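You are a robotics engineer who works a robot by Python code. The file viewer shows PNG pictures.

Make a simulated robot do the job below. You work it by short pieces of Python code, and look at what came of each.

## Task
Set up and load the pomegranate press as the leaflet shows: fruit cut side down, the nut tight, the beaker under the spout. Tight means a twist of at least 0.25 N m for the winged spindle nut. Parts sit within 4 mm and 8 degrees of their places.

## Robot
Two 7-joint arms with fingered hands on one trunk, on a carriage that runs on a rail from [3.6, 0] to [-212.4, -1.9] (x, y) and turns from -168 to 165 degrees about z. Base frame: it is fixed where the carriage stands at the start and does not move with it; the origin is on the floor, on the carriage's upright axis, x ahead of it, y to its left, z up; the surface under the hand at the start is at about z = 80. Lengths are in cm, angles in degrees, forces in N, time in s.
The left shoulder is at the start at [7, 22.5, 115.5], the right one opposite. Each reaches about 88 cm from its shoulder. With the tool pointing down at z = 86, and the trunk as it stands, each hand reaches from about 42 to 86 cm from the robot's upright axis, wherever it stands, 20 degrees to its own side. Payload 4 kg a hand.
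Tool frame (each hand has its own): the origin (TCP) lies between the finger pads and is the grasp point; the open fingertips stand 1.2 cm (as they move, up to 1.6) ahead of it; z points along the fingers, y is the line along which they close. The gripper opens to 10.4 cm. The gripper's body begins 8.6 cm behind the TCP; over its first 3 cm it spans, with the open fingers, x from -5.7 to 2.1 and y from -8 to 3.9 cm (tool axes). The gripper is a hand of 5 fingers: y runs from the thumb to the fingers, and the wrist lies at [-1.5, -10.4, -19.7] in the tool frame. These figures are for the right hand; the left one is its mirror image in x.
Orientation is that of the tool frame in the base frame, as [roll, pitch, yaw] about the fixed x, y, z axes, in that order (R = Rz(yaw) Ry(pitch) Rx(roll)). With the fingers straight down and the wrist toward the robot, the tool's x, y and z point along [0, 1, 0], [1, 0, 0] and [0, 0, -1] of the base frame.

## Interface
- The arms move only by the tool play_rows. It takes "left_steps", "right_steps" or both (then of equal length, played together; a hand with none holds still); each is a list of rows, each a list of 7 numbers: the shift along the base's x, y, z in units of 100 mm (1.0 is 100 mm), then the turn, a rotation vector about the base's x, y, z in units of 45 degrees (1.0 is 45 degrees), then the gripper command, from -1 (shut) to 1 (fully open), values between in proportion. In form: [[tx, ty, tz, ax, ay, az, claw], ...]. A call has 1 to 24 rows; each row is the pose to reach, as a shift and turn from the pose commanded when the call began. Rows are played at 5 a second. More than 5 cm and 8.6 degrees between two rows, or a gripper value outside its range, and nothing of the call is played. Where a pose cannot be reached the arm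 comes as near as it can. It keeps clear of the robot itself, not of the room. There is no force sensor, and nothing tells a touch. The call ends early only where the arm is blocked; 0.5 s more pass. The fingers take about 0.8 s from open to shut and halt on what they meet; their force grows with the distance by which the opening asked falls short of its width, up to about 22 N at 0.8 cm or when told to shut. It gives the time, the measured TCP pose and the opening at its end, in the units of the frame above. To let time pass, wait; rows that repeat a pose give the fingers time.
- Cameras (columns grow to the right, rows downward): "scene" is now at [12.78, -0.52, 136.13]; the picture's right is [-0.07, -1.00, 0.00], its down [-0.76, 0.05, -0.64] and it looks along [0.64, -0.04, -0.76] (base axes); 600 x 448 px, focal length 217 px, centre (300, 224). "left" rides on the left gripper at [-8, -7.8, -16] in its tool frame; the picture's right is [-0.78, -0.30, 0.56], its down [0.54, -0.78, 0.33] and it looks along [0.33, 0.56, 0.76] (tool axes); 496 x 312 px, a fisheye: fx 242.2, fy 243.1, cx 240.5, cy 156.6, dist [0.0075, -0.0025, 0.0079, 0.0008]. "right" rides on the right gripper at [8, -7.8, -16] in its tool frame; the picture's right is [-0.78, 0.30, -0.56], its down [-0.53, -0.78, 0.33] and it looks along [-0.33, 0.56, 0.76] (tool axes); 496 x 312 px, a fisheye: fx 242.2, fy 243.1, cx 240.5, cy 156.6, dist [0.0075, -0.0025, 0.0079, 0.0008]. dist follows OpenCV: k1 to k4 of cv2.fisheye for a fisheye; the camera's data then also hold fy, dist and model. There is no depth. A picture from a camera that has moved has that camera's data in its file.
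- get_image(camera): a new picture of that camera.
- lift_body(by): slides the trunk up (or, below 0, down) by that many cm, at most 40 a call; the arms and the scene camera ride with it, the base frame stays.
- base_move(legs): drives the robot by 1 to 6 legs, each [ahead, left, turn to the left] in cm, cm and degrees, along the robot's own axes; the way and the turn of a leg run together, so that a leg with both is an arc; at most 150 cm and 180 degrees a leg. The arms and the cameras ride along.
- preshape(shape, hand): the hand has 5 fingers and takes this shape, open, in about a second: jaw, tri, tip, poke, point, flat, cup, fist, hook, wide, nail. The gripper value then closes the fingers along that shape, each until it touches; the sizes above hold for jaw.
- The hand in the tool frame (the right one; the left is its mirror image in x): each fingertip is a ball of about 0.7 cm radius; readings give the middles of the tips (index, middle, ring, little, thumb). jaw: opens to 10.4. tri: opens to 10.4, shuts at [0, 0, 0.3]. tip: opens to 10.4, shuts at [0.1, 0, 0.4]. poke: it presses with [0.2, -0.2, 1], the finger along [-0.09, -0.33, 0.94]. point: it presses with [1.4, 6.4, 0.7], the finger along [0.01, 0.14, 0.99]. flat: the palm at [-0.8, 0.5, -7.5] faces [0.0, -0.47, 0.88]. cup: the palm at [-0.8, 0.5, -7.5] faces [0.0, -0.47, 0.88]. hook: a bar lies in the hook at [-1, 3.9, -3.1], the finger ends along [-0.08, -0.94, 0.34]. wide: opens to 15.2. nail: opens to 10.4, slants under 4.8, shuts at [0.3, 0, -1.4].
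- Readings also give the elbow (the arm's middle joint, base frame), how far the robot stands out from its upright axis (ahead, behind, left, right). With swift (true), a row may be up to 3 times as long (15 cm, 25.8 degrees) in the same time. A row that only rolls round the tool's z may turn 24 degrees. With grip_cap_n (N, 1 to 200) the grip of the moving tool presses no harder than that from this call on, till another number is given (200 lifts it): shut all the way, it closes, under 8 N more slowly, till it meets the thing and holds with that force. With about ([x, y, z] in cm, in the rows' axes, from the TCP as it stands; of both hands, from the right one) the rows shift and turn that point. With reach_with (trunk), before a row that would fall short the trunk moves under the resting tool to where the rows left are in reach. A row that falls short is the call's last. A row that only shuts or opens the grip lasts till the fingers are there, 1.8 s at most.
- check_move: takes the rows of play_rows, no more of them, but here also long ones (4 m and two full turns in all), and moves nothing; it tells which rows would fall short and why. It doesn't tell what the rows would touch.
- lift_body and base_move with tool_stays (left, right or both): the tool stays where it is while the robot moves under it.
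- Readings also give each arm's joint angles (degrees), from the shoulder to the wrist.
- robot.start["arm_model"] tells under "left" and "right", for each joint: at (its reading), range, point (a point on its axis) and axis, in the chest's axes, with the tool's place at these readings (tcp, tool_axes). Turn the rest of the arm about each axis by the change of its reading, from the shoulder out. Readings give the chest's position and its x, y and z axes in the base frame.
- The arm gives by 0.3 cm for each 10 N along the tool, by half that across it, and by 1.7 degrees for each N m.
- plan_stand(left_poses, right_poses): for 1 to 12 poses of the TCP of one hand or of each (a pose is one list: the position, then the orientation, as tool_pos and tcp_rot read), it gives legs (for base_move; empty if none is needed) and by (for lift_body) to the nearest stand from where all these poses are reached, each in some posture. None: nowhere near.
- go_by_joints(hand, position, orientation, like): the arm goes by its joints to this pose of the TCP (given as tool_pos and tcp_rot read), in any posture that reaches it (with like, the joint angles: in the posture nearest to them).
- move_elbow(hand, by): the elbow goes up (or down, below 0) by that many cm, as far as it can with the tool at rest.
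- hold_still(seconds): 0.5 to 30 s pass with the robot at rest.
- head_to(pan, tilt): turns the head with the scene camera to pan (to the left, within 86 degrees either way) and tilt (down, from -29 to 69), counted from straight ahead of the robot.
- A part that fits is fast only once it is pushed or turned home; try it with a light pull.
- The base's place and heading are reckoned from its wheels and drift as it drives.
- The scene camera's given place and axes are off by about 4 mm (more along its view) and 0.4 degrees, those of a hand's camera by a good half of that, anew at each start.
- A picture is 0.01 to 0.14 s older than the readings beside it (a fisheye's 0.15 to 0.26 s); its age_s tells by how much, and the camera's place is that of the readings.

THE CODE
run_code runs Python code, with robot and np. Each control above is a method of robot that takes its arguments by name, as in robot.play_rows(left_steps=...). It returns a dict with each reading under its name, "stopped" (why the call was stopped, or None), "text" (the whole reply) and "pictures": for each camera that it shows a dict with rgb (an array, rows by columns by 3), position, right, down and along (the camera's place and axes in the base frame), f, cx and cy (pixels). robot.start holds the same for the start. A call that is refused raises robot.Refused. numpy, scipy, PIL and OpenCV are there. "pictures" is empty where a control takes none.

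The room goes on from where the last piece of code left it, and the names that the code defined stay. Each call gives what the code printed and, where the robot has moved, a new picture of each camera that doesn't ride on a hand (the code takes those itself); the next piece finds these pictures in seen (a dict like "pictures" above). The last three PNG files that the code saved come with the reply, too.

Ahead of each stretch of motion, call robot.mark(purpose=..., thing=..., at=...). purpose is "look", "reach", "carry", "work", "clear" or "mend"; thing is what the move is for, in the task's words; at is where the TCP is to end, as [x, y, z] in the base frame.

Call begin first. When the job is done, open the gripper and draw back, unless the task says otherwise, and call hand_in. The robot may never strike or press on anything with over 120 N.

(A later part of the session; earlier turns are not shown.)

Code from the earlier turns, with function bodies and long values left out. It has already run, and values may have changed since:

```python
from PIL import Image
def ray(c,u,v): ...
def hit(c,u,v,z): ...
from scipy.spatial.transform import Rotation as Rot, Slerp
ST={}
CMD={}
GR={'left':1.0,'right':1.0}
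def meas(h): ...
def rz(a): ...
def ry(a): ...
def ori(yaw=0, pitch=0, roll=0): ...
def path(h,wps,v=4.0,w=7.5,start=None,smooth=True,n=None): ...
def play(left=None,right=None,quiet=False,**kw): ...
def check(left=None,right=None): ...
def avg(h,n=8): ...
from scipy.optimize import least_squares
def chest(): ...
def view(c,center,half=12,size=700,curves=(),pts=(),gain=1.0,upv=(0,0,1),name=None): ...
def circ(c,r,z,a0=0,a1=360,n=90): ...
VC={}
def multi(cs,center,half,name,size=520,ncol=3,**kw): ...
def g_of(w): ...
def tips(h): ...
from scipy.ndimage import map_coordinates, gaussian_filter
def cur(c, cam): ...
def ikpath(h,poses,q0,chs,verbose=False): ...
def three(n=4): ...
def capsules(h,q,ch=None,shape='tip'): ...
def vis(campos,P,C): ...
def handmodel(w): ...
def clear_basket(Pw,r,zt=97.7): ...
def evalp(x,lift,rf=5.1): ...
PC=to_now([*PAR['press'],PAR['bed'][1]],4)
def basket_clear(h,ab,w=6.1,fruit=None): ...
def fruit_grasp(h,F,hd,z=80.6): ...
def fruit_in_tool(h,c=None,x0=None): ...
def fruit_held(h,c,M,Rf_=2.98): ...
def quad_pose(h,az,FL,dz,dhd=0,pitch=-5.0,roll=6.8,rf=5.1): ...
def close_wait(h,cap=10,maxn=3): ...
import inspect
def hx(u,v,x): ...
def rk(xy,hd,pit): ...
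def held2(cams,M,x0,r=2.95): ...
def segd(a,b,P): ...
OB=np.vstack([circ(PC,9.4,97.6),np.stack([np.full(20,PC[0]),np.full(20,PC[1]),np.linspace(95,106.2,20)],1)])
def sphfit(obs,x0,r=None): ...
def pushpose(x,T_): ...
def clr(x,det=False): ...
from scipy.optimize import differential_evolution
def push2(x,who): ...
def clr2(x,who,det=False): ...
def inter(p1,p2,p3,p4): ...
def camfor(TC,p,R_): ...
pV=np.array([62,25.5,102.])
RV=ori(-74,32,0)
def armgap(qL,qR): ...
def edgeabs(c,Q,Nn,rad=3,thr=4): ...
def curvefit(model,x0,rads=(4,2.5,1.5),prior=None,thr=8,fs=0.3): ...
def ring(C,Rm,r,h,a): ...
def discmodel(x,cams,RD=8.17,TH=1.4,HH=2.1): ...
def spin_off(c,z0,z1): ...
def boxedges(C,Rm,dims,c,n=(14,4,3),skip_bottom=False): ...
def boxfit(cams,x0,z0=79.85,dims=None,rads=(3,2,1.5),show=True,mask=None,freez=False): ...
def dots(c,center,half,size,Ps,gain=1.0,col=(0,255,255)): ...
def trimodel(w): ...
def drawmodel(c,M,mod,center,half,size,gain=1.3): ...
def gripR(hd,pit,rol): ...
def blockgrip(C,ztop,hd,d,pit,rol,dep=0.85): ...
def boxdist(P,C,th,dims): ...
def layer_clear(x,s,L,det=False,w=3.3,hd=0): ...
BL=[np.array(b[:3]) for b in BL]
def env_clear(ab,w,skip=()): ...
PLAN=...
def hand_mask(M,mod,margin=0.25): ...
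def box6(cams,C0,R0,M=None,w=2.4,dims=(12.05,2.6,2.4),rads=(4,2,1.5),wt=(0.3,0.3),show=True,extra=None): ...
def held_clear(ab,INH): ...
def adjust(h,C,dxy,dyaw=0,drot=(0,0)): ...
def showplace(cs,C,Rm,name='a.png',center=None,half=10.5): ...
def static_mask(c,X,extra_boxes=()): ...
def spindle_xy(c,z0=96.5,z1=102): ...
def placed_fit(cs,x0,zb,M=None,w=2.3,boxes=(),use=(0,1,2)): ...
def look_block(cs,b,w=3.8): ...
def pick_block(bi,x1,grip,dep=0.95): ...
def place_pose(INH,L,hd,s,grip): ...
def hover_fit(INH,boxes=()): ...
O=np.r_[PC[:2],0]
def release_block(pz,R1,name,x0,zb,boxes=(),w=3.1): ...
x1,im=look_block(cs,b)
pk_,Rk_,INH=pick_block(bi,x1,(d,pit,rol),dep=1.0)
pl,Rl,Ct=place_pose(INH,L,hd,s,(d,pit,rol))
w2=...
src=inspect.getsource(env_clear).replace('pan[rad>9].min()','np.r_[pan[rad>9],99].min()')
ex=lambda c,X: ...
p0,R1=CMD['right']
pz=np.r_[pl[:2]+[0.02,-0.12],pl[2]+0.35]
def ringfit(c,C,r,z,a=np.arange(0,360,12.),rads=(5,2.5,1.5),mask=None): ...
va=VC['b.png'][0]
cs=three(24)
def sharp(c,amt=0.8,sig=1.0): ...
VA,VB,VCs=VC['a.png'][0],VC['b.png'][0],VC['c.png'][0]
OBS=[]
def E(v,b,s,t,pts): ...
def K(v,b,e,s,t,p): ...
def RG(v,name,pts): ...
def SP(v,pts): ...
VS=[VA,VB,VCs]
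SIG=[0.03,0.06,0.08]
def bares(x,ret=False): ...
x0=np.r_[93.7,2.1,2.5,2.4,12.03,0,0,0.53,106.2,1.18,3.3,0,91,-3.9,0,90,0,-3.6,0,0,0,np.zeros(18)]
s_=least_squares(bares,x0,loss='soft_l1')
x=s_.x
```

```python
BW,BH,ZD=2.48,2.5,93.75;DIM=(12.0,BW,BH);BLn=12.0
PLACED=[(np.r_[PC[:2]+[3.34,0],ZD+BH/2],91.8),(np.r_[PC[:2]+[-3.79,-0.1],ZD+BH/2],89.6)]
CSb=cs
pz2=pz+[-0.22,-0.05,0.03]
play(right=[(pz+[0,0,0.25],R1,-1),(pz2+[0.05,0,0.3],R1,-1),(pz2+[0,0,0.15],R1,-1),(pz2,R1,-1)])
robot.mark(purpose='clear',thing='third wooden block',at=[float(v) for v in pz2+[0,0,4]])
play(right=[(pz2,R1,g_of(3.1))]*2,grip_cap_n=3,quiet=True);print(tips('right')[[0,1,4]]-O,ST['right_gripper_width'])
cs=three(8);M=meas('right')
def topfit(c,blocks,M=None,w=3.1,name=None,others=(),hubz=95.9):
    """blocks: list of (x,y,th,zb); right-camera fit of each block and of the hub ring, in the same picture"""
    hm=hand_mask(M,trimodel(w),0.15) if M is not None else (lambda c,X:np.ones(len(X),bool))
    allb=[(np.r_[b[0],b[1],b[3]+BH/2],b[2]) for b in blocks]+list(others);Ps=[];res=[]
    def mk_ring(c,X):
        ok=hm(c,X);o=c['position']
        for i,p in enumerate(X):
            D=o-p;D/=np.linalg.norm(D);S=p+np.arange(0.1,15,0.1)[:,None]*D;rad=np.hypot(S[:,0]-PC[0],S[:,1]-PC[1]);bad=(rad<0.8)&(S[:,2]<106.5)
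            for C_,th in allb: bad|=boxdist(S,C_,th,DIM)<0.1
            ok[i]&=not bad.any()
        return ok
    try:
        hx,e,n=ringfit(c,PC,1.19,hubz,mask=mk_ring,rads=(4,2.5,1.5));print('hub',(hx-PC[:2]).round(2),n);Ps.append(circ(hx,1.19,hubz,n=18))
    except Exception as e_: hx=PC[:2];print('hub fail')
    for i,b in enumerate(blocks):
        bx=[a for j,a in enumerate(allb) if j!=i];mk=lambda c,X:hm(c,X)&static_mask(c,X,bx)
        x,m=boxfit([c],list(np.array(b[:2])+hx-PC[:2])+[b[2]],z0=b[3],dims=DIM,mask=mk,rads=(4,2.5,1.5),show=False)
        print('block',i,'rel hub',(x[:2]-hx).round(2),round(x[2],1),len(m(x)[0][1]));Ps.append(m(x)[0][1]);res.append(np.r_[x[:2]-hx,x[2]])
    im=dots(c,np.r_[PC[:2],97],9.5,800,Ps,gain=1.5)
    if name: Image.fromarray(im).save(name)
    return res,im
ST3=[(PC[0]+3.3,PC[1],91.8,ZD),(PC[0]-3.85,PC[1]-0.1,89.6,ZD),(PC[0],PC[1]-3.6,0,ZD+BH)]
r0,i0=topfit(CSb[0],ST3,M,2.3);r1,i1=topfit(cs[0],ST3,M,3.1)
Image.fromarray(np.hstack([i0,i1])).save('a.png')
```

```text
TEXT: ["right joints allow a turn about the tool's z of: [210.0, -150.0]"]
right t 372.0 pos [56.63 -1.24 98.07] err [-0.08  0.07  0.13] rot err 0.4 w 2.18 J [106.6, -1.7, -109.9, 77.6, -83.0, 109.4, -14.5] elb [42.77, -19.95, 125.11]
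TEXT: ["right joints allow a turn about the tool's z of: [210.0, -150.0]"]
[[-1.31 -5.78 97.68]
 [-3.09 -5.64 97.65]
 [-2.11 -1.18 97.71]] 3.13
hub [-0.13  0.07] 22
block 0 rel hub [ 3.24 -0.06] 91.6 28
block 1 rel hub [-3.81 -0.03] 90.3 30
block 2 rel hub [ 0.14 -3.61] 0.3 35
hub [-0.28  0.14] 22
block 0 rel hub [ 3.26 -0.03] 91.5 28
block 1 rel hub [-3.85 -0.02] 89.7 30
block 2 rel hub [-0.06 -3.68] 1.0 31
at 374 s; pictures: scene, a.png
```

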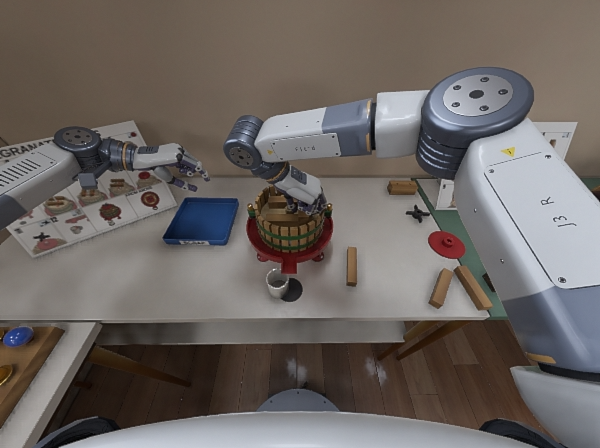

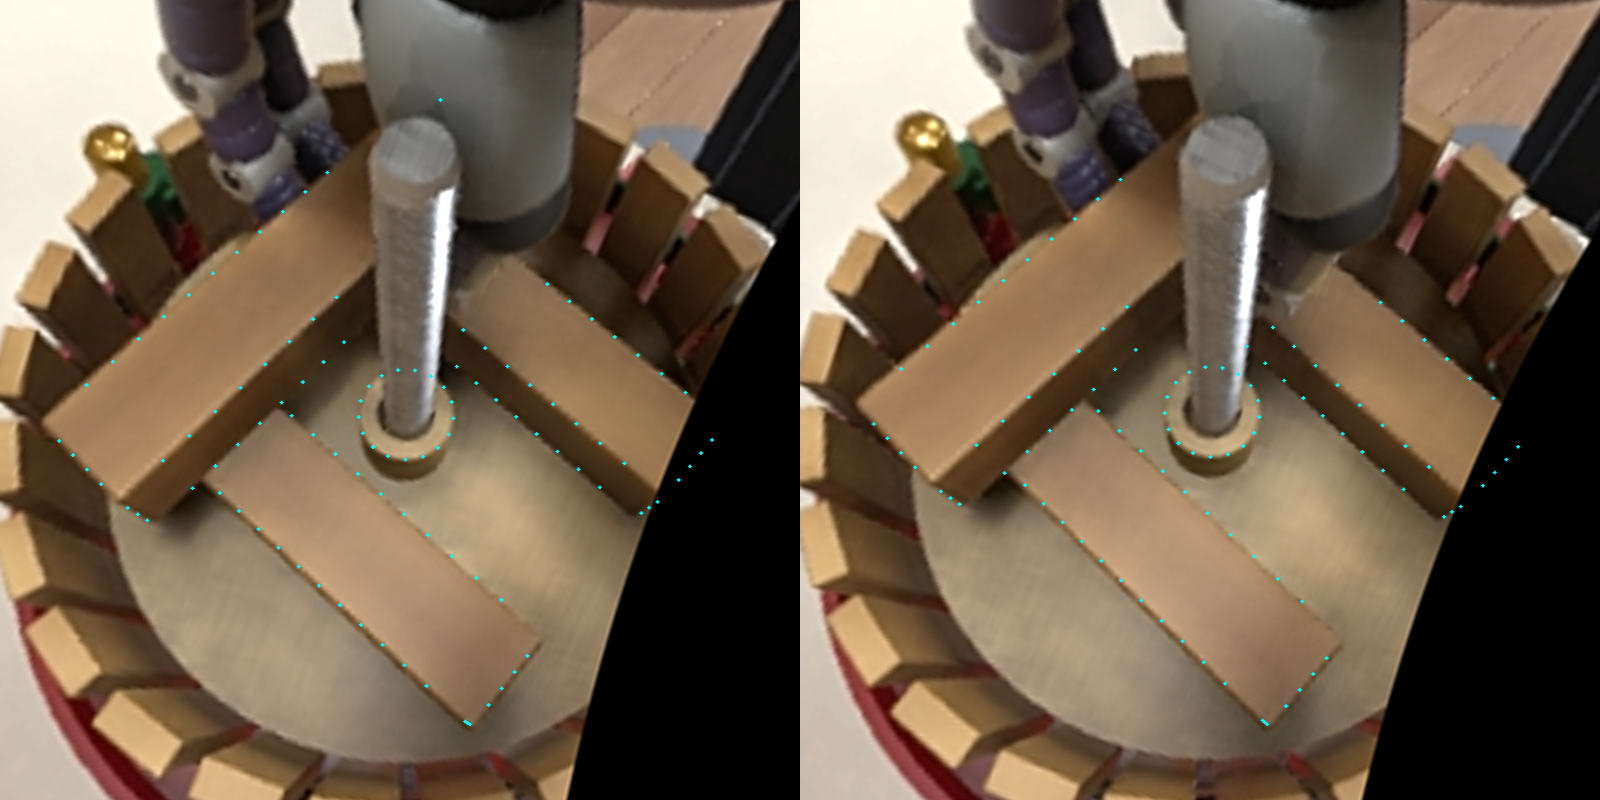

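```python
BOXR=[(np.array([3.3,-0.03,ZD+BH/2]),91.5),(np.array([-3.81,0,ZD+BH/2]),89.9),(np.array([-0.03,-3.66,ZD+1.5*BH]),0.7)]
def nudge_pose(x,k):
    hd,pit,rol,y0,y1=x;w=0.4;R_=ori(hd,pit,rol);ty=w/2+0.75
    tipsl=np.array([[0.8,ty,.4],[-0.85,ty,.35],[0,-ty+.1,.3]]);tw=tipsl@R_.T;j=tw[:,0].argmax()
    y=(y0,y1)[k];C,th=BOXR[k];xf=C[0]-BW/2-np.tan(np.radians(th-90))*y
    return np.array([xf-0.7,y,ZD+BH-0.65])-tw[j],R_,j
def nudge_clear(x,det=False):
    P,r,nm=trimodel(0.4);out=[]
    for k in (0,1):
        p,R_,j=nudge_pose(x,k);Q=P@R_.T
        for dx,dz in ((-0.4,2),(-0.4,0),(0.45,0)):
            Pw=p+[dx,0,dz]+Q;a,b=clear_basket(Pw,r)
            hub=np.hypot(np.maximum(np.hypot(Pw[:,0],Pw[:,1])-1.19,0),np.maximum(Pw[:,2]-95.9,0))-r
            ob=min((boxdist(Pw,C,th,DIM)-r).min() for i,(C,th) in enumerate(BOXR) if i!=k)
            own=(boxdist(Pw,BOXR[k][0],BOXR[k][1],DIM)-r).min()+0.4 if dx<0 else 9
            out.append([a.min(),b.min(),hub.min(),ob,(Pw[:,2]-r).min()-ZD,own])
    return np.array(out) if det else np.min(out)
o=differential_evolution(lambda x:-min(nudge_clear(x),0.6)+0.00003*(x[0]+90)**2+0.02*abs(x[4]-1)+0.01*x[3],[(-130,-30),(-20,20),(-5,25),(2,5.4),(-1,4)],seed=1,maxiter=60,popsize=14,polish=False)
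print(o.x);print(nudge_clear(o.x,True).round(2));print([nudge_pose(o.x,k)[::2] for k in(0,1)])
```

```text
[-89.16  -0.4   -5.     4.13   0.54]
[[1.56 0.18 2.75 1.65 3.15 1.44]
 [0.53 0.18 1.34 1.08 1.15 0.7 ]
 [0.46 0.15 1.29 1.93 1.15 9.  ]
 [0.1  3.52 4.56 1.29 3.15 1.44]
 [0.09 3.49 4.16 0.59 1.15 0.69]
 [0.78 2.64 3.32 0.1  1.15 9.  ]]
[(array([ 0.48,  5.07, 96.07]), np.int64(0)), (array([-6.52,  1.48, 96.07]), np.int64(0))]
at 374 s; pictures: none, as the robot has not moved
```

```python
def nudge_pose1(x,k):
    hd,pit,rol,y,dep=x;w=0.4;R_=ori(hd,pit,rol);ty=w/2+0.75
    tipsl=np.array([[0.8,ty,.4],[-0.85,ty,.35],[0,-ty+.1,.3]]);tw=tipsl@R_.T;j=tw[:,0].argmax()
    C,th=BOXR[k];xf=C[0]-BW/2-np.tan(np.radians(th-90))*y
    return np.array([xf-0.7,y,ZD+BH-dep])-tw[j],R_,j
def nudge_clear1(x,k,det=False):
    P,r,nm=trimodel(0.4);out=[]
    p,R_,j=nudge_pose1(x,k);Q=P@R_.T;nt=~np.isin(nm,(2,9,3))
    for dx,dz in ((-0.35,2),(-0.35,0),(0.45,0)):
        Pw=p+[dx,0,dz]+Q;a,b=clear_basket(Pw,r)
        hub=np.hypot(np.maximum(np.hypot(Pw[:,0],Pw[:,1])-1.19,0),np.maximum(Pw[:,2]-95.9,0))-r
        ob=min((boxdist(Pw,C,th,DIM)-r).min() for i,(C,th) in enumerate(BOXR) if i!=k)
        own=(boxdist(Pw,BOXR[k][0],BOXR[k][1],DIM)-r).min()+0.4 if dx<0 else 9
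        out.append([a.min(),b.min(),hub.min(),ob,(Pw[:,2]-r).min()-ZD,own])
    return np.array(out) if det else np.min(out)
NX={}
for k,yr in ((0,(2,5.3)),(1,(0,4))):
    o=differential_evolution(lambda x:-min(nudge_clear1(x,k),0.6)+0.00003*(x[0]+90)**2+0.02*x[3]+0.002*abs(x[1])+0.002*abs(x[2]),[(-150,-30),(-20,20),(-20,25),yr,(0.45,0.8)],seed=1,maxiter=60,popsize=14,polish=False)
    NX[k]=o.x;print(o.x);print(nudge_clear1(o.x,k,True).round(2),nudge_pose1(o.x,k)[::2])
```

```text
[-109.88    0.47    0.78    3.65    0.47]
[[1.8  0.6  2.48 1.78 3.33 1.55]
 [0.75 0.6  1.42 0.94 1.33 0.65]
 [0.61 0.6  1.48 1.69 1.33 9.  ]] (array([ 0.83,  4.82, 96.16]), np.int64(0))
[-108.57   10.12  -17.54    0.      0.48]
[[0.5  1.19 4.56 1.07 3.29 1.55]
 [0.33 1.05 4.1  0.5  1.29 0.33]
 [1.12 0.33 3.32 0.49 1.29 9.  ]] (array([-6.03,  1.2 , 96.22]), np.int64(0))
at 374 s; pictures: none, as the robot has not moved
```

```python
for x in ([-110,5,-12,1.0,0.5],[-110,8,-15,0.6,0.5],[-100,5,-14,1.0,0.5],[-110,10,-15,0.8,0.5],[-90,5,-12,1.0,0.5]): print(x,nudge_clear1(x,1,True).min(0).round(2))
NX[0]=np.array([-110,0.5,1,3.65,0.55])
pn,Rn,j=nudge_pose1(NX[0],0);pn=pn+O
p0,R0_=CMD['right']
wps=[(p0+[-0.15,0,2.2],R0_,None,1.1),(p0+[-1.0,0.5,4.0],R0_,g_of(2),1.6),(np.r_[O[:2]+[-2.8,4.5],101.5],ori(-104,0,3),g_of(0.6),2.4),(pn+[-0.5,0.2,3.2],Rn,g_of(0.5),1.8),(pn+[-0.4,0,1.2],Rn,None,1.0)]
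ab=path('right',wps)
def stack_clear(ab,w,boxes):
    P,r,nm=trimodel(w);out=[]
    for p,R_,g in ab:
        Pw=p-O+P@R_.T;a,b=clear_basket(Pw,r);out.append([a.min(),b.min(),min((boxdist(Pw,C,th,DIM)-r).min() for C,th in boxes)])
    return np.array(out).T.round(1)
print(stack_clear(ab[:5],3.0,BOXR),stack_clear(ab[5:],1.0,BOXR));r=check(right=ab+[(pn,Rn,g_of(0.5))])
o=ikpath('right',[(a[0],a[1]) for a in ab]+[(pn,Rn)],ST['right_joint angles'],[chest()]*(len(ab)+1));print(o[-1],armgap(np.array(ST['left_joint angles']),o[-1,:7]))
```

```text
[-110, 5, -12, 1.0, 0.5] [0.08 1.54 3.43 1.23 1.3  0.52]
[-110, 8, -15, 0.6, 0.5] [0.22 0.92 3.35 0.96 1.3  0.38]
[-100, 5, -14, 1.0, 0.5] [0.13 1.32 3.32 1.05 1.3  0.65]
[-110, 10, -15, 0.8, 0.5] [0.21 1.02 3.35 1.27 1.24 0.31]
[-90, 5, -12, 1.0, 0.5] [0.04 1.71 3.26 0.84 1.3  0.61]
[[1.3 2.  3.1 4.  4.8]
 [1.  1.1 1.7 1.8 1.8]
 [0.2 0.6 1.6 2.  2. ]] [[4.5 3.3 2.7 2.  1.6 1.1]
 [1.4 1.5 0.8 0.6 0.5 0.4]
 [4.  3.9 2.9 2.1 1.3 0.5]]
12 rows: right hand would fall short: row 8, 9, 10, 11, 12 (row 8: the arm would meet the robot's body; short by 1.8 cm and 3.0 degrees; no clear posture reaches the last pose from here; it does with the tool turned by [14.0, -5.0, 0.0] degrees about the base axes; with reach_with the robot looks for a place from which the rows are in reach)
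right fingertips at the last pose, as now bent (base frame): [[59.9, 4.8, 95.7], [58.3, 5.5, 95.7], [57.6, 8.6, 102.1], [56.5, 9.3, 102.7], [60.6, 9.4, 95.7]]
[ 100.46  -20.   -114.64   41.19  -72.37  112.    -15.15    1.67] 6.7
at 374 s; pictures: scene
```

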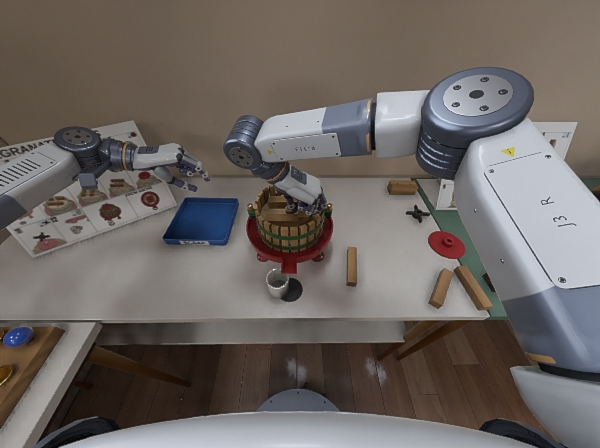

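```python
def lmodel(w):
    P,r,nm=handmodel(w);return P*[-1,1,1],r,nm
def nudge_poseL(x,k):
    hd,pit,rol,y,dep=x;w=0.3;R_=ori(hd,pit,rol);ty=w/2+0.65
    tw=np.array([[-0.05,ty,.4],[0,-ty,.3]])@R_.T;j=tw[:,0].argmax()
    C,th=BOXR[k];xf=C[0]-BW/2-np.tan(np.radians(th-90))*y
    return np.array([xf-0.7,y,ZD+BH-dep])-tw[j],R_,j
def nudge_clearL(x,k,det=False):
    P,r,nm=lmodel(0.3);out=[]
    p,R_,j=nudge_poseL(x,k);Q=P@R_.T
    for dx,dz in ((-0.35,2),(-0.35,0),(0.45,0)):
        Pw=p+[dx,0,dz]+Q;a,b=clear_basket(Pw,r)
        hub=np.hypot(np.maximum(np.hypot(Pw[:,0],Pw[:,1])-1.19,0),np.maximum(Pw[:,2]-95.9,0))-r
        ob=min((boxdist(Pw,C,th,DIM)-r).min() for i,(C,th) in enumerate(BOXR) if i!=k)
        own=(boxdist(Pw,BOXR[k][0],BOXR[k][1],DIM)-r).min()+0.4 if dx<0 else 9
        out.append([a.min(),b.min(),hub.min(),ob,(Pw[:,2]-r).min()-ZD,own])
    return np.array(out) if det else np.min(out)
for k,yr in ((0,(2,5.3)),(1,(0,4))):
    o=differential_evolution(lambda x:-min(nudge_clearL(x,k),0.6)+0.00003*(x[0]+75)**2+0.03*x[3]+0.002*abs(x[1])+0.002*abs(x[2]),[(-120,-20),(-20,20),(-20,25),yr,(0.55,0.8)],seed=1,maxiter=60,popsize=14,polish=False)
    NX[k]=o.x;print(o.x);print(nudge_clearL(o.x,k,True).min(0).round(2),nudge_poseL(o.x,k)[::2])
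```

```text
[-65.5    0.29  -7.62   2.33   0.56]
[1.57 0.63 0.6  2.   1.22 0.6 ] (array([ 1.06,  3.1 , 96.07]), np.int64(0))
[-103.2    19.17   10.23    0.7     0.55]
[0.61 0.6  3.36 0.61 1.15 0.61] (array([-5.95,  0.07, 96.24]), np.int64(1))
at 374 s; pictures: none, as the robot has not moved
```

```python
o=differential_evolution(lambda x:-min(nudge_clearL(x,1),0.5)+0.0001*(x[0]+70)**2+0.02*x[3]+0.004*abs(x[1])+0.002*abs(x[2]),[(-100,-40),(-10,15),(-20,15),(0,3.5),(0.55,0.8)],seed=1,maxiter=60,popsize=14,polish=False)
print(o.x,nudge_clearL(o.x,1,True).min(0).round(2));NX[1]=o.x
NX[0]=np.array([-66,0,-7,2.45,0.6]);print(nudge_clearL(NX[0],0,True).min(0).round(2))
pn,Rn,j=nudge_poseL(NX[0],0);pn=pn+O;pn1,Rn1,j1=nudge_poseL(NX[1],1);pn1=pn1+O
bi,L,hd,s,(d,pit,rol)=PLAN[3];b=BL[bi];pk_,Rk_=blockgrip(b,79.85+BH,b[2]-90,d,pit,rol,dep=1.05)
wR1=[(p0+[-0.15,0,2.2],R0_,None,1.1),(p0+[-1.2,-1,5.0],R0_,None,2)]
wR2=[(np.array([50,-12,103]),ori(-96,0,5),None,3.8),(np.array([43,-33,94]),ori(-120,0,4),g_of(3.8),4.2),(pk_+[0,0,6],Rk_,None,3),(pk_+[0,0,4.5],Rk_,None,1.0)]
abR=path('right',wR1+wR2);print(stack_clear(abR[:8],3.1,BOXR));r=check(right=abR+[(pk_,Rk_,0)])
wL=[(np.array([61,14,104]),ori(-70,16,-3),g_of(1.5),3),(pn+[-0.45,1.2,5],Rn,g_of(0.5),2.6),(pn+[-0.45,0.1,1.3],Rn,None,1.3)]
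abL=path('left',wL)
def stack_clearL(ab,w,boxes):
    P,r,nm=lmodel(w);out=[]
    for p,R_,g in ab:
        Pw=p-O+P@R_.T;a,b=clear_basket(Pw,r);out.append([a.min(),b.min(),min((boxdist(Pw,C,th,DIM)-r).min() for C,th in boxes)])
    return np.array(out).T.round(1)
print(stack_clearL(abL,0.8,BOXR),len(abR),len(abL))
abL2=[(CMD['left'][0],CMD['left'][1],GR['left'])]*8+abL
r=check(left=abL2+[(pn,Rn,-0.9),(pn1+[0,0,4],Rn1,-0.9),(pn1,Rn1,-0.9)],right=abR)
oL=ikpath('left',[(a[0],a[1]) for a in abL2],ST['left_joint angles'],[chest()]*len(abL2));oR=ikpath('right',[(a[0],a[1]) for a in abR],ST['right_joint angles'],[chest()]*len(abR))
print([armgap(oL[min(i,len(oL)-1),:7],oR[min(i,len(oR)-1),:7]) for i in range(max(len(oL),len(oR)))],oR[-1])
```

```text
[-98.58  12.46   8.46   1.46   0.56] [0.5  0.5  3.51 0.5  1.14 0.64]
[1.58 0.6  0.69 2.   1.19 0.6 ]
[[ 1.3  2.   3.   4.1  4.2  5.   7.2  9.7]
 [ 1.   1.1  1.8  3.1  6.1  9.4 12.8 14.3]
 [ 0.3  0.6  2.   3.1  3.5  5.6  8.6 11.3]]
18 rows: every row is in reach
right fingertips at the last pose, as now bent (base frame): [[40.4, -40.0, 81.3], [39.2, -38.9, 81.2], [39.1, -35.6, 87.5], [38.3, -34.6, 88.0], [42.5, -35.8, 81.3]]
[[10.5  8.2  6.4  5.6  4.   3.2  3.6  3.2  2.9  2.6]
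 [18.1 14.9 11.8  8.8  6.1  3.5  1.2  1.   0.7  0.6]
 [14.  11.6  9.6  8.1  6.2  4.8  3.8  2.6  1.5  0.6]] 17 10
21 rows: every row is in reach
left fingertips at the last pose, as now bent (base frame): [[52.8, 1.0, 96.3], [53.4, 4.6, 100.8], [54.9, 4.9, 101.8], [56.0, 5.0, 102.6], [53.4, 5.4, 95.4]]
right fingertips at the last pose, as now bent (base frame): [[40.4, -40.0, 85.8], [39.2, -38.9, 85.7], [39.1, -35.6, 92.0], [38.3, -34.6, 92.5], [42.5, -35.8, 85.8]]
[14.8, 15.3, 16.7, 18.7, 21.8, 25.0, 28.0, 30.3, 30.0, 29.8, 29.9, 30.1, 30.4, 29.6, 28.8, 29.2, 28.9, 28.7] [ 111.88   56.06 -137.3   119.25  -92.75   96.26    7.37    0.02]
at 374 s; pictures: scene
```

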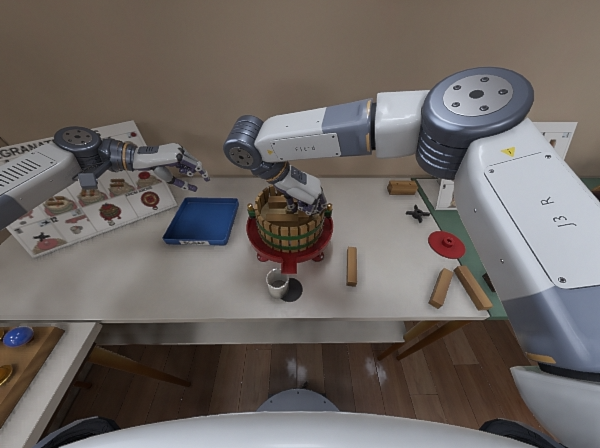

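```python
play(right=path('right',wR1),grip_cap_n=200,quiet=True)
robot.mark(purpose='mend',thing='first-layer blocks: nudge them 3 mm to their places',at=[float(v) for v in pn])
abR=path('right',wR2);abL=path('left',wL,n=len(abR))
play(left=abL,right=abR)
cs=three(8);ML=meas('left');print(tips('left')[[0,4]]-O)
def topfitL(c,blocks,ML,name=None,w=0.5):
    global trimodel
    keep=trimodel;trimodel=lambda w_:lmodel(w_)
    try: return topfit(c,blocks,ML,w,name)
    finally: trimodel=keep
r0,i0=topfitL(cs[2],ST3,ML)
r1,i1=topfit(cs[1],ST3,None)
Image.fromarray(np.hstack([i0,i1])).save('a.png')
```

```text
TEXT: ["right joints allow a turn about the tool's z of: [210.0, -150.0]"]
TEXT: ["left joints allow a turn about the tool's z of: [130.0, -200.0]", "right joints allow a turn about the tool's z of: [200.0, -150.0]"]
left t 378.5 pos [59.49  5.86 97.4 ] err [-0.13  0.22  0.06] rot err 0.2 w 0.45 J [96.7, 37.9, -98.3, 92.2, 111.4, -51.1, -15.8] elb [38.28, 41.82, 118.82]
right t 378.5 pos [ 41.13 -37.82  86.2 ] err [ 0.05 -0.03  0.05] rot err 0.4 w 3.77 J [109.8, 57.1, -134.4, 118.9, -93.4, 98.3, 6.9] elb [28.96, -50.43, 121.42]
[[ 0.72  2.58 96.99]
 [ 0.01  4.45 97.13]]
hub [-0.1   0.11] 22
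numpy/_core/fromnumeric.py:3860: RuntimeWarning: Mean of empty slice.
  return _methods._mean(a, axis=axis, dtype=dtype,
numpy/_core/_methods.py:144: RuntimeWarning: invalid value encountered in scalar divide
  ret = ret.dtype.type(ret / rcount)
block 0 rel hub [ 2.91 14.84] 90.4 8
block 1 rel hub [-3.87 -0.28] 89.9 29
block 2 rel hub [ 0.04 -3.71] -0.5 36
hub [-0.13  0.02] 23
block 0 rel hub [3.34 0.08] 90.3 35
block 1 rel hub [-3.78 -0.05] 89.1 27
block 2 rel hub [ 0.14 -3.56] 0.8 45
at 379 s; pictures: scene, a.png
```

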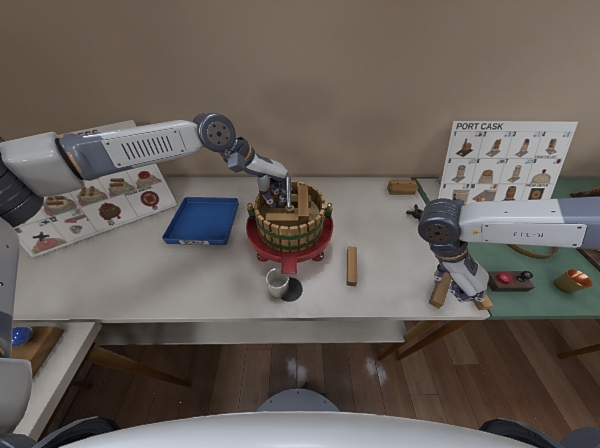

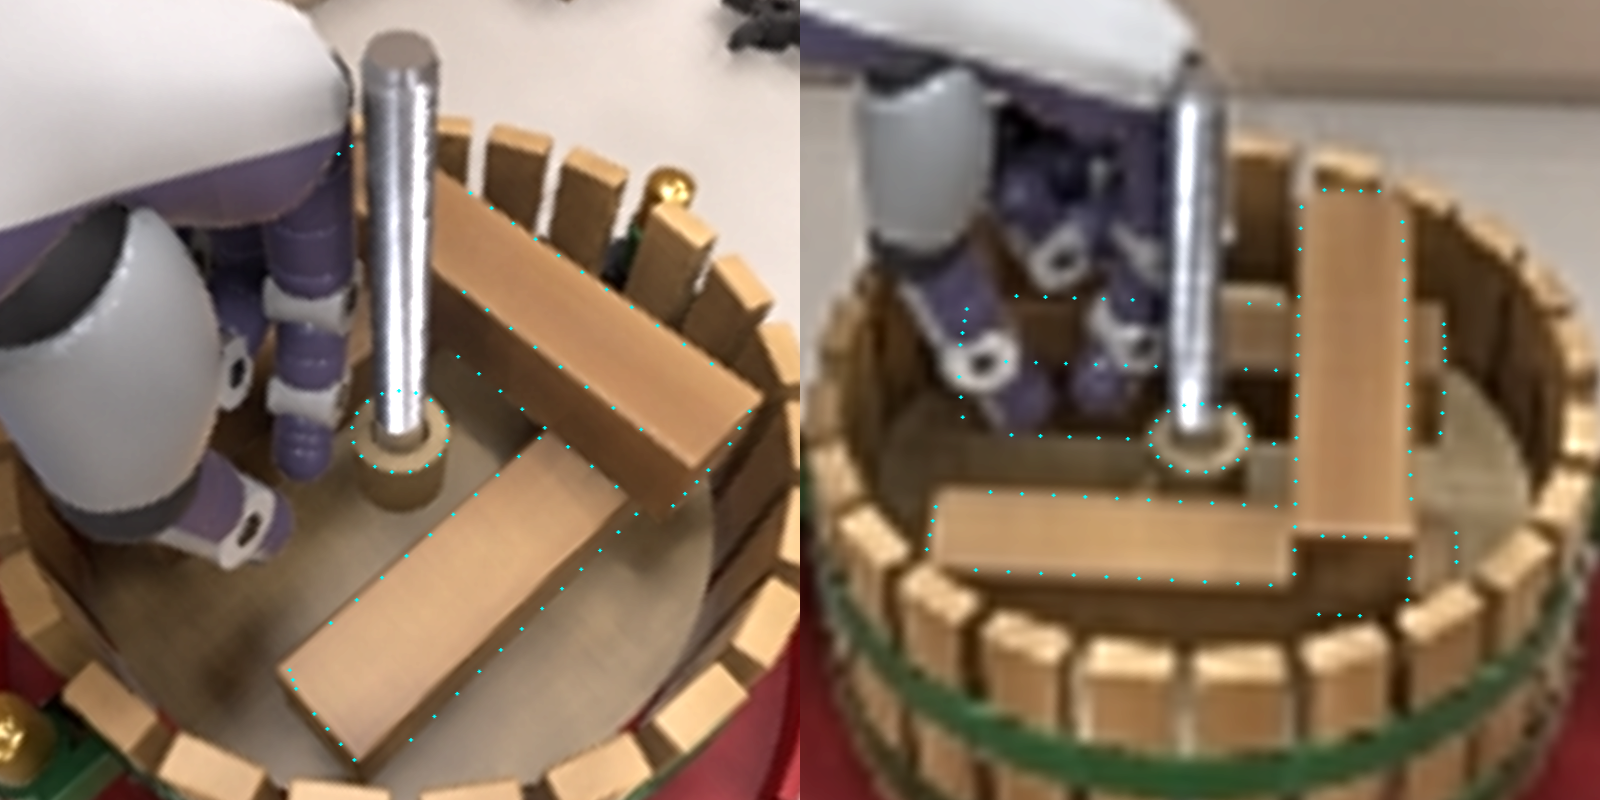

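```python
S0=cs[1];p0L=CMD['left'][0]
pa=p0L+[0.05,-0.1,-1.3];pb=pa+[0.75,0,0]
play(left=path('left',[(pa,Rn,None,0.65),(pb,Rn,None,0.2)]))
cs=three(8);ML=meas('left');print(tips('left')[[0,4]]-O)
r1,i1=topfit(cs[1],ST3,None)
i0=view(cs[2],np.r_[PC[:2]+[1,1],96.5],7,800,gain=1.5)[0]
Image.fromarray(np.hstack([i0,i1])).save('a.png')
```

```text
TEXT: ["left joints allow a turn about the tool's z of: [100.0, -200.0]"]
left t 380.0 pos [60.35  5.76 95.98] err [-0.07  0.22 -0.06] rot err 0.2 w 0.45 J [94.9, 36.8, -98.1, 90.1, 111.0, -50.6, -17.1] elb [38.74, 41.06, 118.15]
[[ 1.58  2.48 95.57]
 [ 0.87  4.35 95.71]]
hub [-0.15  0.03] 23
block 0 rel hub [3.5  0.93] 89.7 36
block 1 rel hub [-3.75 -0.05] 88.9 27
block 2 rel hub [ 0.15 -3.55] 0.4 45
at 380 s; pictures: scene, a.png
```

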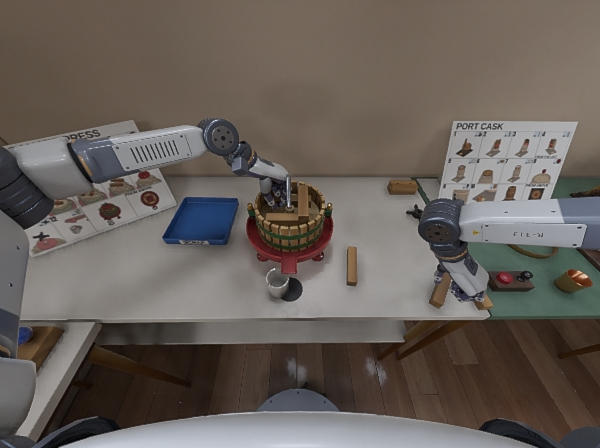

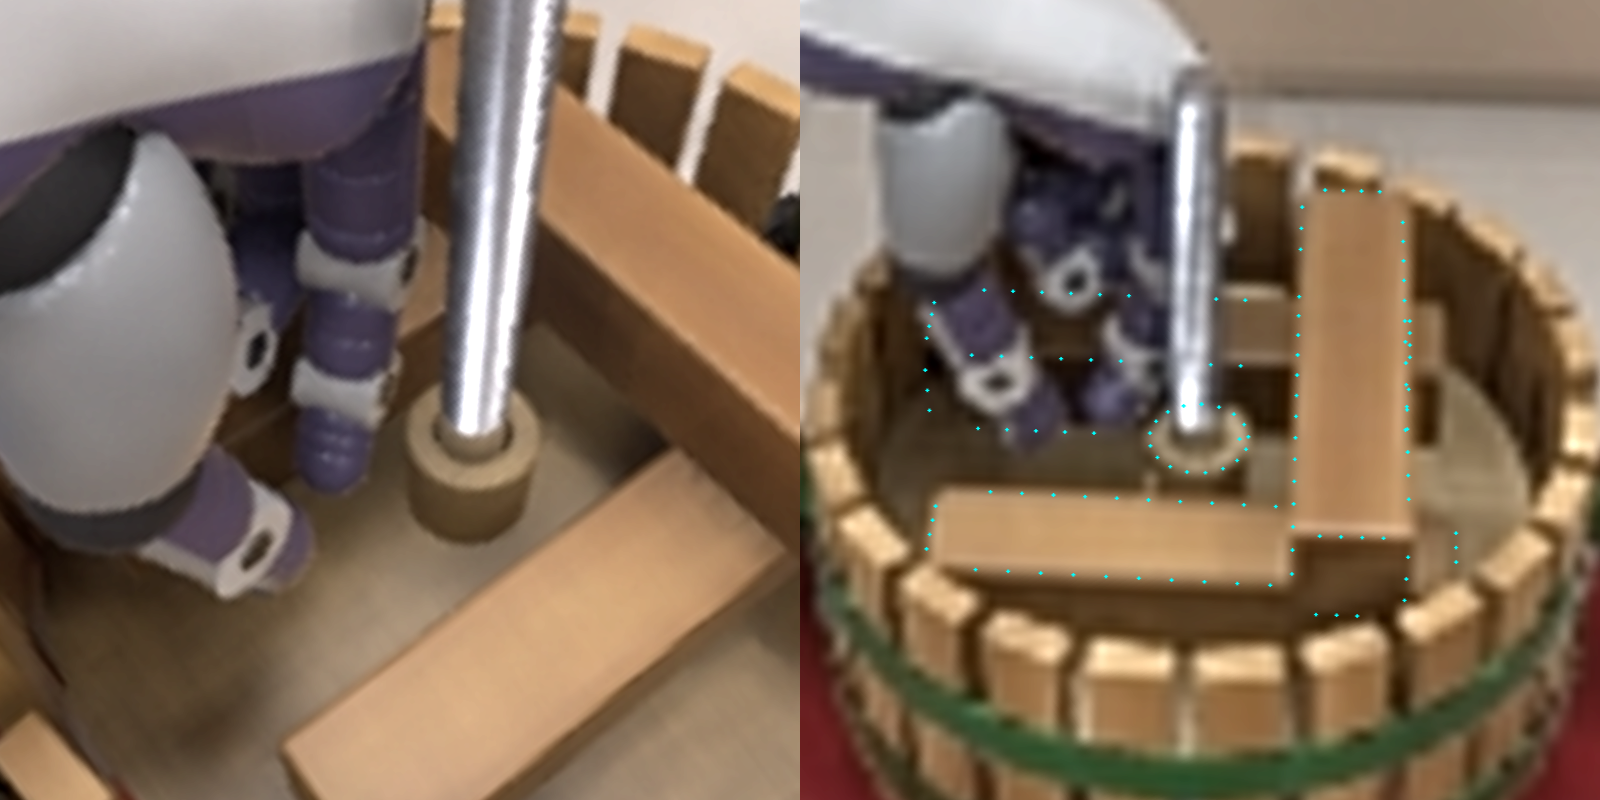

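```python
pc=pb+[0.16,0,0]
wL=[(pc,Rn,None,0.16),(pc+[-0.5,0.2,1.0],Rn,None,1.0),(np.r_[O[:2]+[-0.3,4.6],99.0],ori(-74,3,-3),None,1.8),(np.r_[O[:2]+[-4.8,4.3],99.3],ori(-92,10,6),None,2.2),(pn1+[-0.4,0.3,2.3],Rn1,None,1.6),(pn1+[-0.4,0,1.1],Rn1,None,1.0)]
abL=path('left',wL);print(stack_clearL(abL,0.5,BOXR),pn1-O);r=check(left=abL+[(pn1,Rn1,-0.9)])
```

```text
[[ 1.6  2.4  2.4  2.3  2.   1.5  1.3  1.4  1.3  1. ]
 [ 1.2  1.   0.5  0.7  0.9  1.5  1.6  1.1  1.4  1.3]
 [-0.6 -0.1  1.4  2.   1.7  1.8  1.6  1.3  1.   0.4]] [-5.9   0.76 96.16]
11 rows: every row is in reach
left fingertips at the last pose, as now bent (base frame): [[52.8, 2.2, 96.0], [53.3, 4.5, 100.8], [54.9, 4.9, 101.8], [56.0, 5.1, 102.5], [53.2, 4.1, 95.7]]
at 380 s; pictures: scene
```

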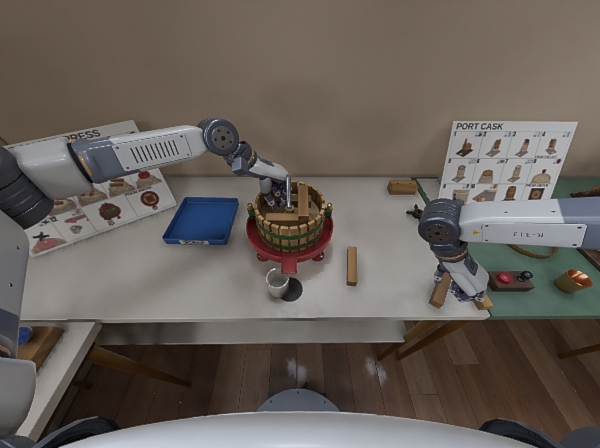

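```python
g=GR['left']
abL=[(pc,Rn,g)]*2+path('left',wL[1:],start=(pc,Rn,g))
play(left=abL)
cs=three(10);ML=meas('left');print(tips('left')[[0,4]]-O)
ST3=[(PC[0]+3.55,PC[1],89.5,ZD),(PC[0]-3.8,PC[1]-0.1,89.6,ZD),(PC[0],PC[1]-3.6,0,ZD+BH)]
r0,i0=topfitL(cs[2],ST3,ML)
r1,i1=topfitL(cs[1],ST3,ML)
Image.fromarray(np.hstack([i0,i1])).save('a.png')
```

```text
TEXT: ["left joints allow a turn about the tool's z of: [150.0, -30.0]"]
left t 382.7 pos [52.59  3.02 97.46] err [-0.13 -0.06  0.2 ] rot err 0.3 w 0.44 J [87.1, 44.4, -89.0, 105.4, 117.2, -47.2, -51.1] elb [36.36, 44.79, 114.76]
[[-6.63 -0.33 97.23]
 [-6.26  1.62 96.98]]
hub [0. 0.] 0
block 0 rel hub [ 3.76 -0.43] 86.9 27
block 1 rel hub [-3.74  0.2 ] 90.2 14
block 2 rel hub [-0.36 -3.72] -2.4 13
hub [0. 0.] 0
block 0 rel hub [3.75 0.07] 85.6 11
block 1 rel hub [-3.4  -0.11] 84.5 12
block 2 rel hub [ 0.06 -3.57] 0.9 43
at 383 s; pictures: scene, a.png
```

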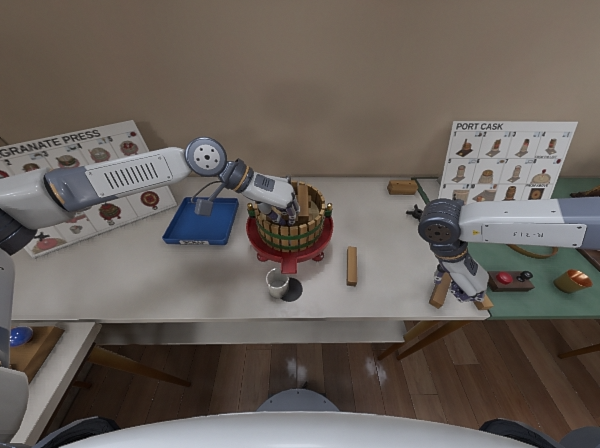

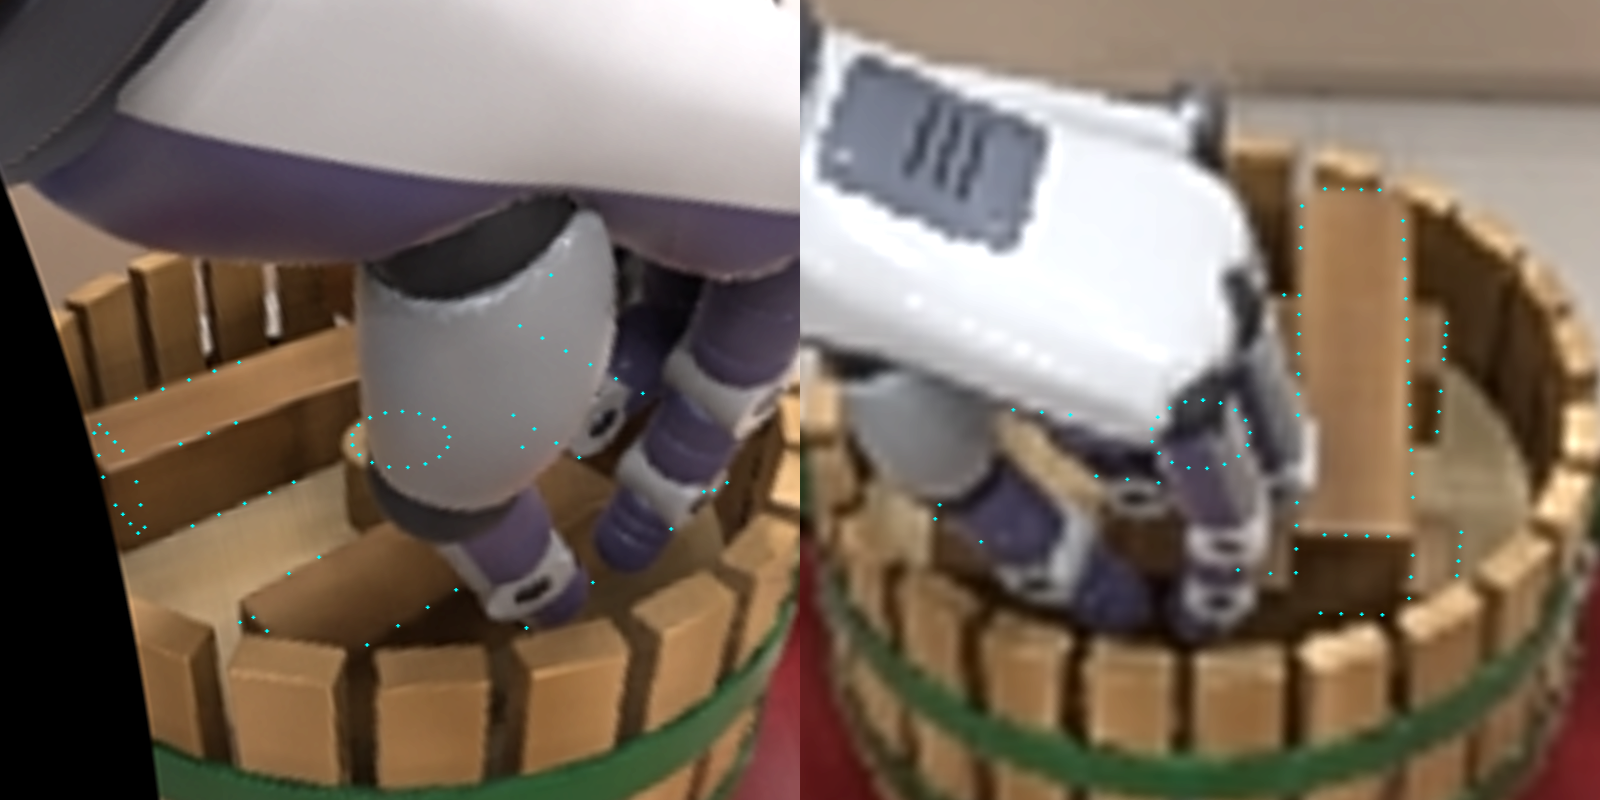

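```python
p0L=CMD['left'][0];pa=p0L+[0.1,0,-1.3];pb=pa+[0.62,0,0]
play(left=path('left',[(pa,Rn1,None,0.65),(pb,Rn1,None,0.2)])+[(pb,Rn1,g)])
print(tips('left')[[0,4]]-O)
c1=cur(avg('left',6),'left');ML=meas('left')
r0,i0=topfitL(c1,ST3,ML)
robot.mark(purpose='clear',thing='first-layer blocks',at=[float(v) for v in pV])
wL=[(pb+[-0.5,0,1.0],Rn1,None,1.0),(pb+[-0.8,2,4.5],Rn1,None,2.0),(np.array([55,14,103.5]),ori(-88,20,4),None,3.5),(pV,RV,g_of(3),3.5)]
abL=path('left',wL);print(stack_clearL(abL,0.5,BOXR))
play(left=abL)
cs=three(12)
r1,i1=topfit(cs[1],[(PC[0]+3.6,PC[1],88,ZD),(PC[0]-3.65,PC[1]-0.1,88,ZD),ST3[2]],None)
Image.fromarray(np.hstack([i0,i1])).save('a.png')
```

```text
TEXT: ["left joints allow a turn about the tool's z of: [150.0, -20.0]"]
left t 384.2 pos [53.29  3.16 96.06] err [-0.15  0.08  0.1 ] rot err 0.2 w 0.44 J [85.3, 43.7, -88.8, 103.7, 116.8, -47.0, -52.8] elb [36.23, 44.26, 114.02]
[[-5.93 -0.19 95.83]
 [-5.7   1.73 95.52]]
hub [0. 0.] 0
block 0 rel hub [3.44 0.12] 86.0 23
block 1 rel hub [-3.85  0.14] 88.9 13
block 2 rel hub [-0.05 -3.78] -10.3 13
[[ 1.   1.2  1.7  2.3  3.4  5.3  6.2  7.9 10.3 13.1]
 [ 1.1  1.4  1.8  3.6  6.   9.  11.7 14.8 18.  21.2]
 [ 0.   1.1  2.8  3.8  5.5  7.8  9.5 11.8 14.  16.6]]
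TEXT: ["left joints allow a turn about the tool's z of: [110.0, -50.0]"]
left t 387.2 pos [ 62.26  25.66 102.17] err [0.26 0.16 0.17] rot err 0.3 w 2.82 J [74.4, 63.6, -73.0, 81.3, 147.0, -60.1, -75.0] elb [26.84, 51.99, 112.55]
hub [-0.16  0.07] 23
block 0 rel hub [ 3.82 -0.04] 86.5 35
block 1 rel hub [-3.67 -0.78] 87.4 28
block 2 rel hub [ 0.14 -3.6 ] 0.2 45
at 387 s; pictures: scene, a.png
```

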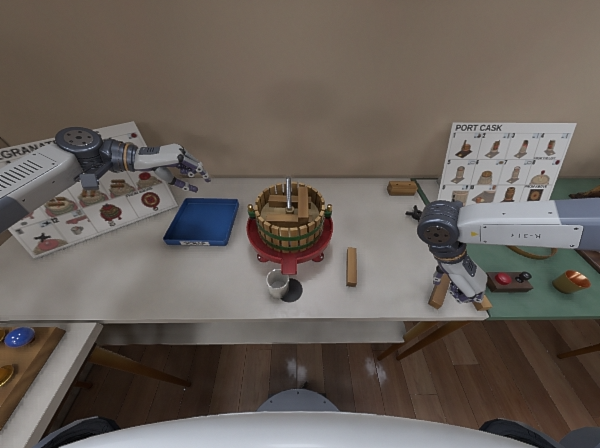

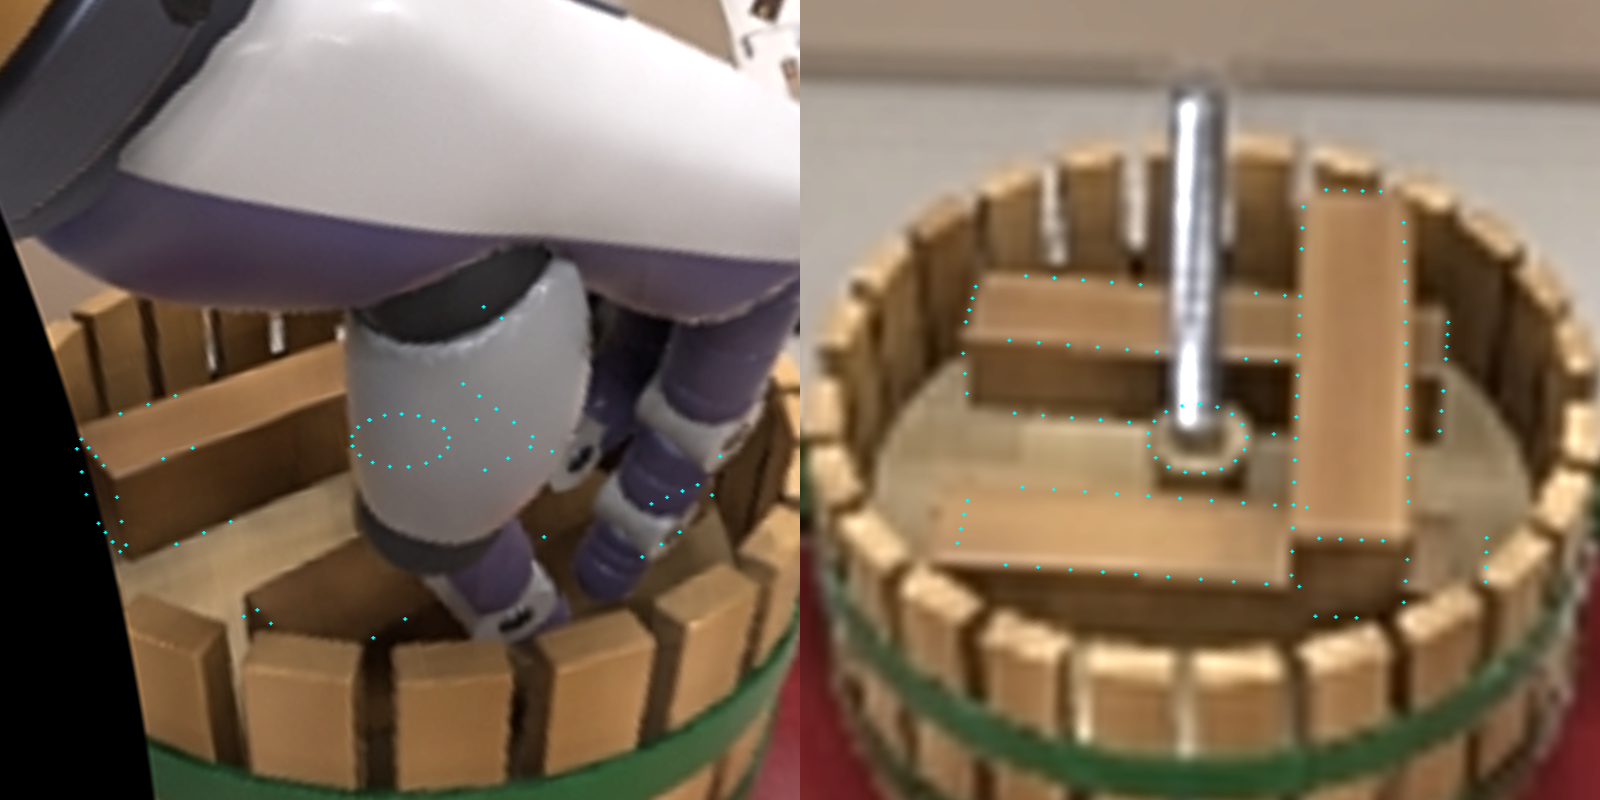

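```python
src=inspect.getsource(pick_block).replace('grip_cap_n=10','grip_cap_n=16').replace('81.0]','79.85+BH/2]');exec(src,globals())
PLACED=[(np.r_[PC[:2]+[3.75,0],ZD+BH/2],86.7),(np.r_[PC[:2]+[-3.65,-0.05],ZD+BH/2],87.5),(np.r_[PC[:2]+[0,-3.63],ZD+1.5*BH],0.5)]
BOXR=[(C-O,t) for C,t in PLACED]
x1,im=look_block(cs,b)
robot.mark(purpose='reach',thing='fourth wooden block',at=[float(v) for v in pk_])
pk_,Rk_,INH=pick_block(bi,x1,(d,pit,rol),dep=1.1)
pl,Rl,Ct=place_pose(INH,L,hd,s,(d,pit,rol));print(pl-O)
w2=[(pk_+[0,0,1.5],Rk_,-1,0.8),(pk_+[0.3,0.8,7],Rk_,-1,2.5),(np.array([42,-20,99]),ori(-105,pit,rol),-1,4),(np.array([46,-3,103]),Rl,-1,3.8),(np.array([49.5,5.5,103]),Rl,-1,3.2),(pl+[-1.0,0.3,4.3],Rl,-1,2.5),(pl+[-0.1,0,3.0],Rl,-1,0.8)]
ab=path('right',w2);print(len(ab));print(env_clear(ab,2.6,[3,2,1,4])[:,[0,1,3,4]].T.round(1));print(held_clear(ab,INH));print(stack_clear([(pl,Rl,0)],3.2,BOXR).T);r=check(right=ab+[(pl,Rl,-1)])
o=ikpath('right',[(a[0],a[1]) for a in ab]+[(pl,Rl)],ST['right_joint angles'],[chest()]*(len(ab)+1));print(o[-2:])
print([round(float(min(segd(a,b_,OB).min()-r_ for a,b_,r_ in capsules('right',q[:7])[:3])),1) for q in o[-6:]]);print([armgap(np.array(ST['left_joint angles']),q[:7]) for q in o[-5:]])
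```

```text
Traceback (most recent call last):
  File "code214", line 1, in <module>
    src=inspect.getsource(pick_block).replace('grip_cap_n=10','grip_cap_n=16').replace('81.0]','79.85+BH/2]');exec(src,globals())
        ~~~~~~~~~~~~~~~~~^^^^^^^^^^^^
OSError: could not get source code
at 387 s; pictures: none, as the robot has not moved
```

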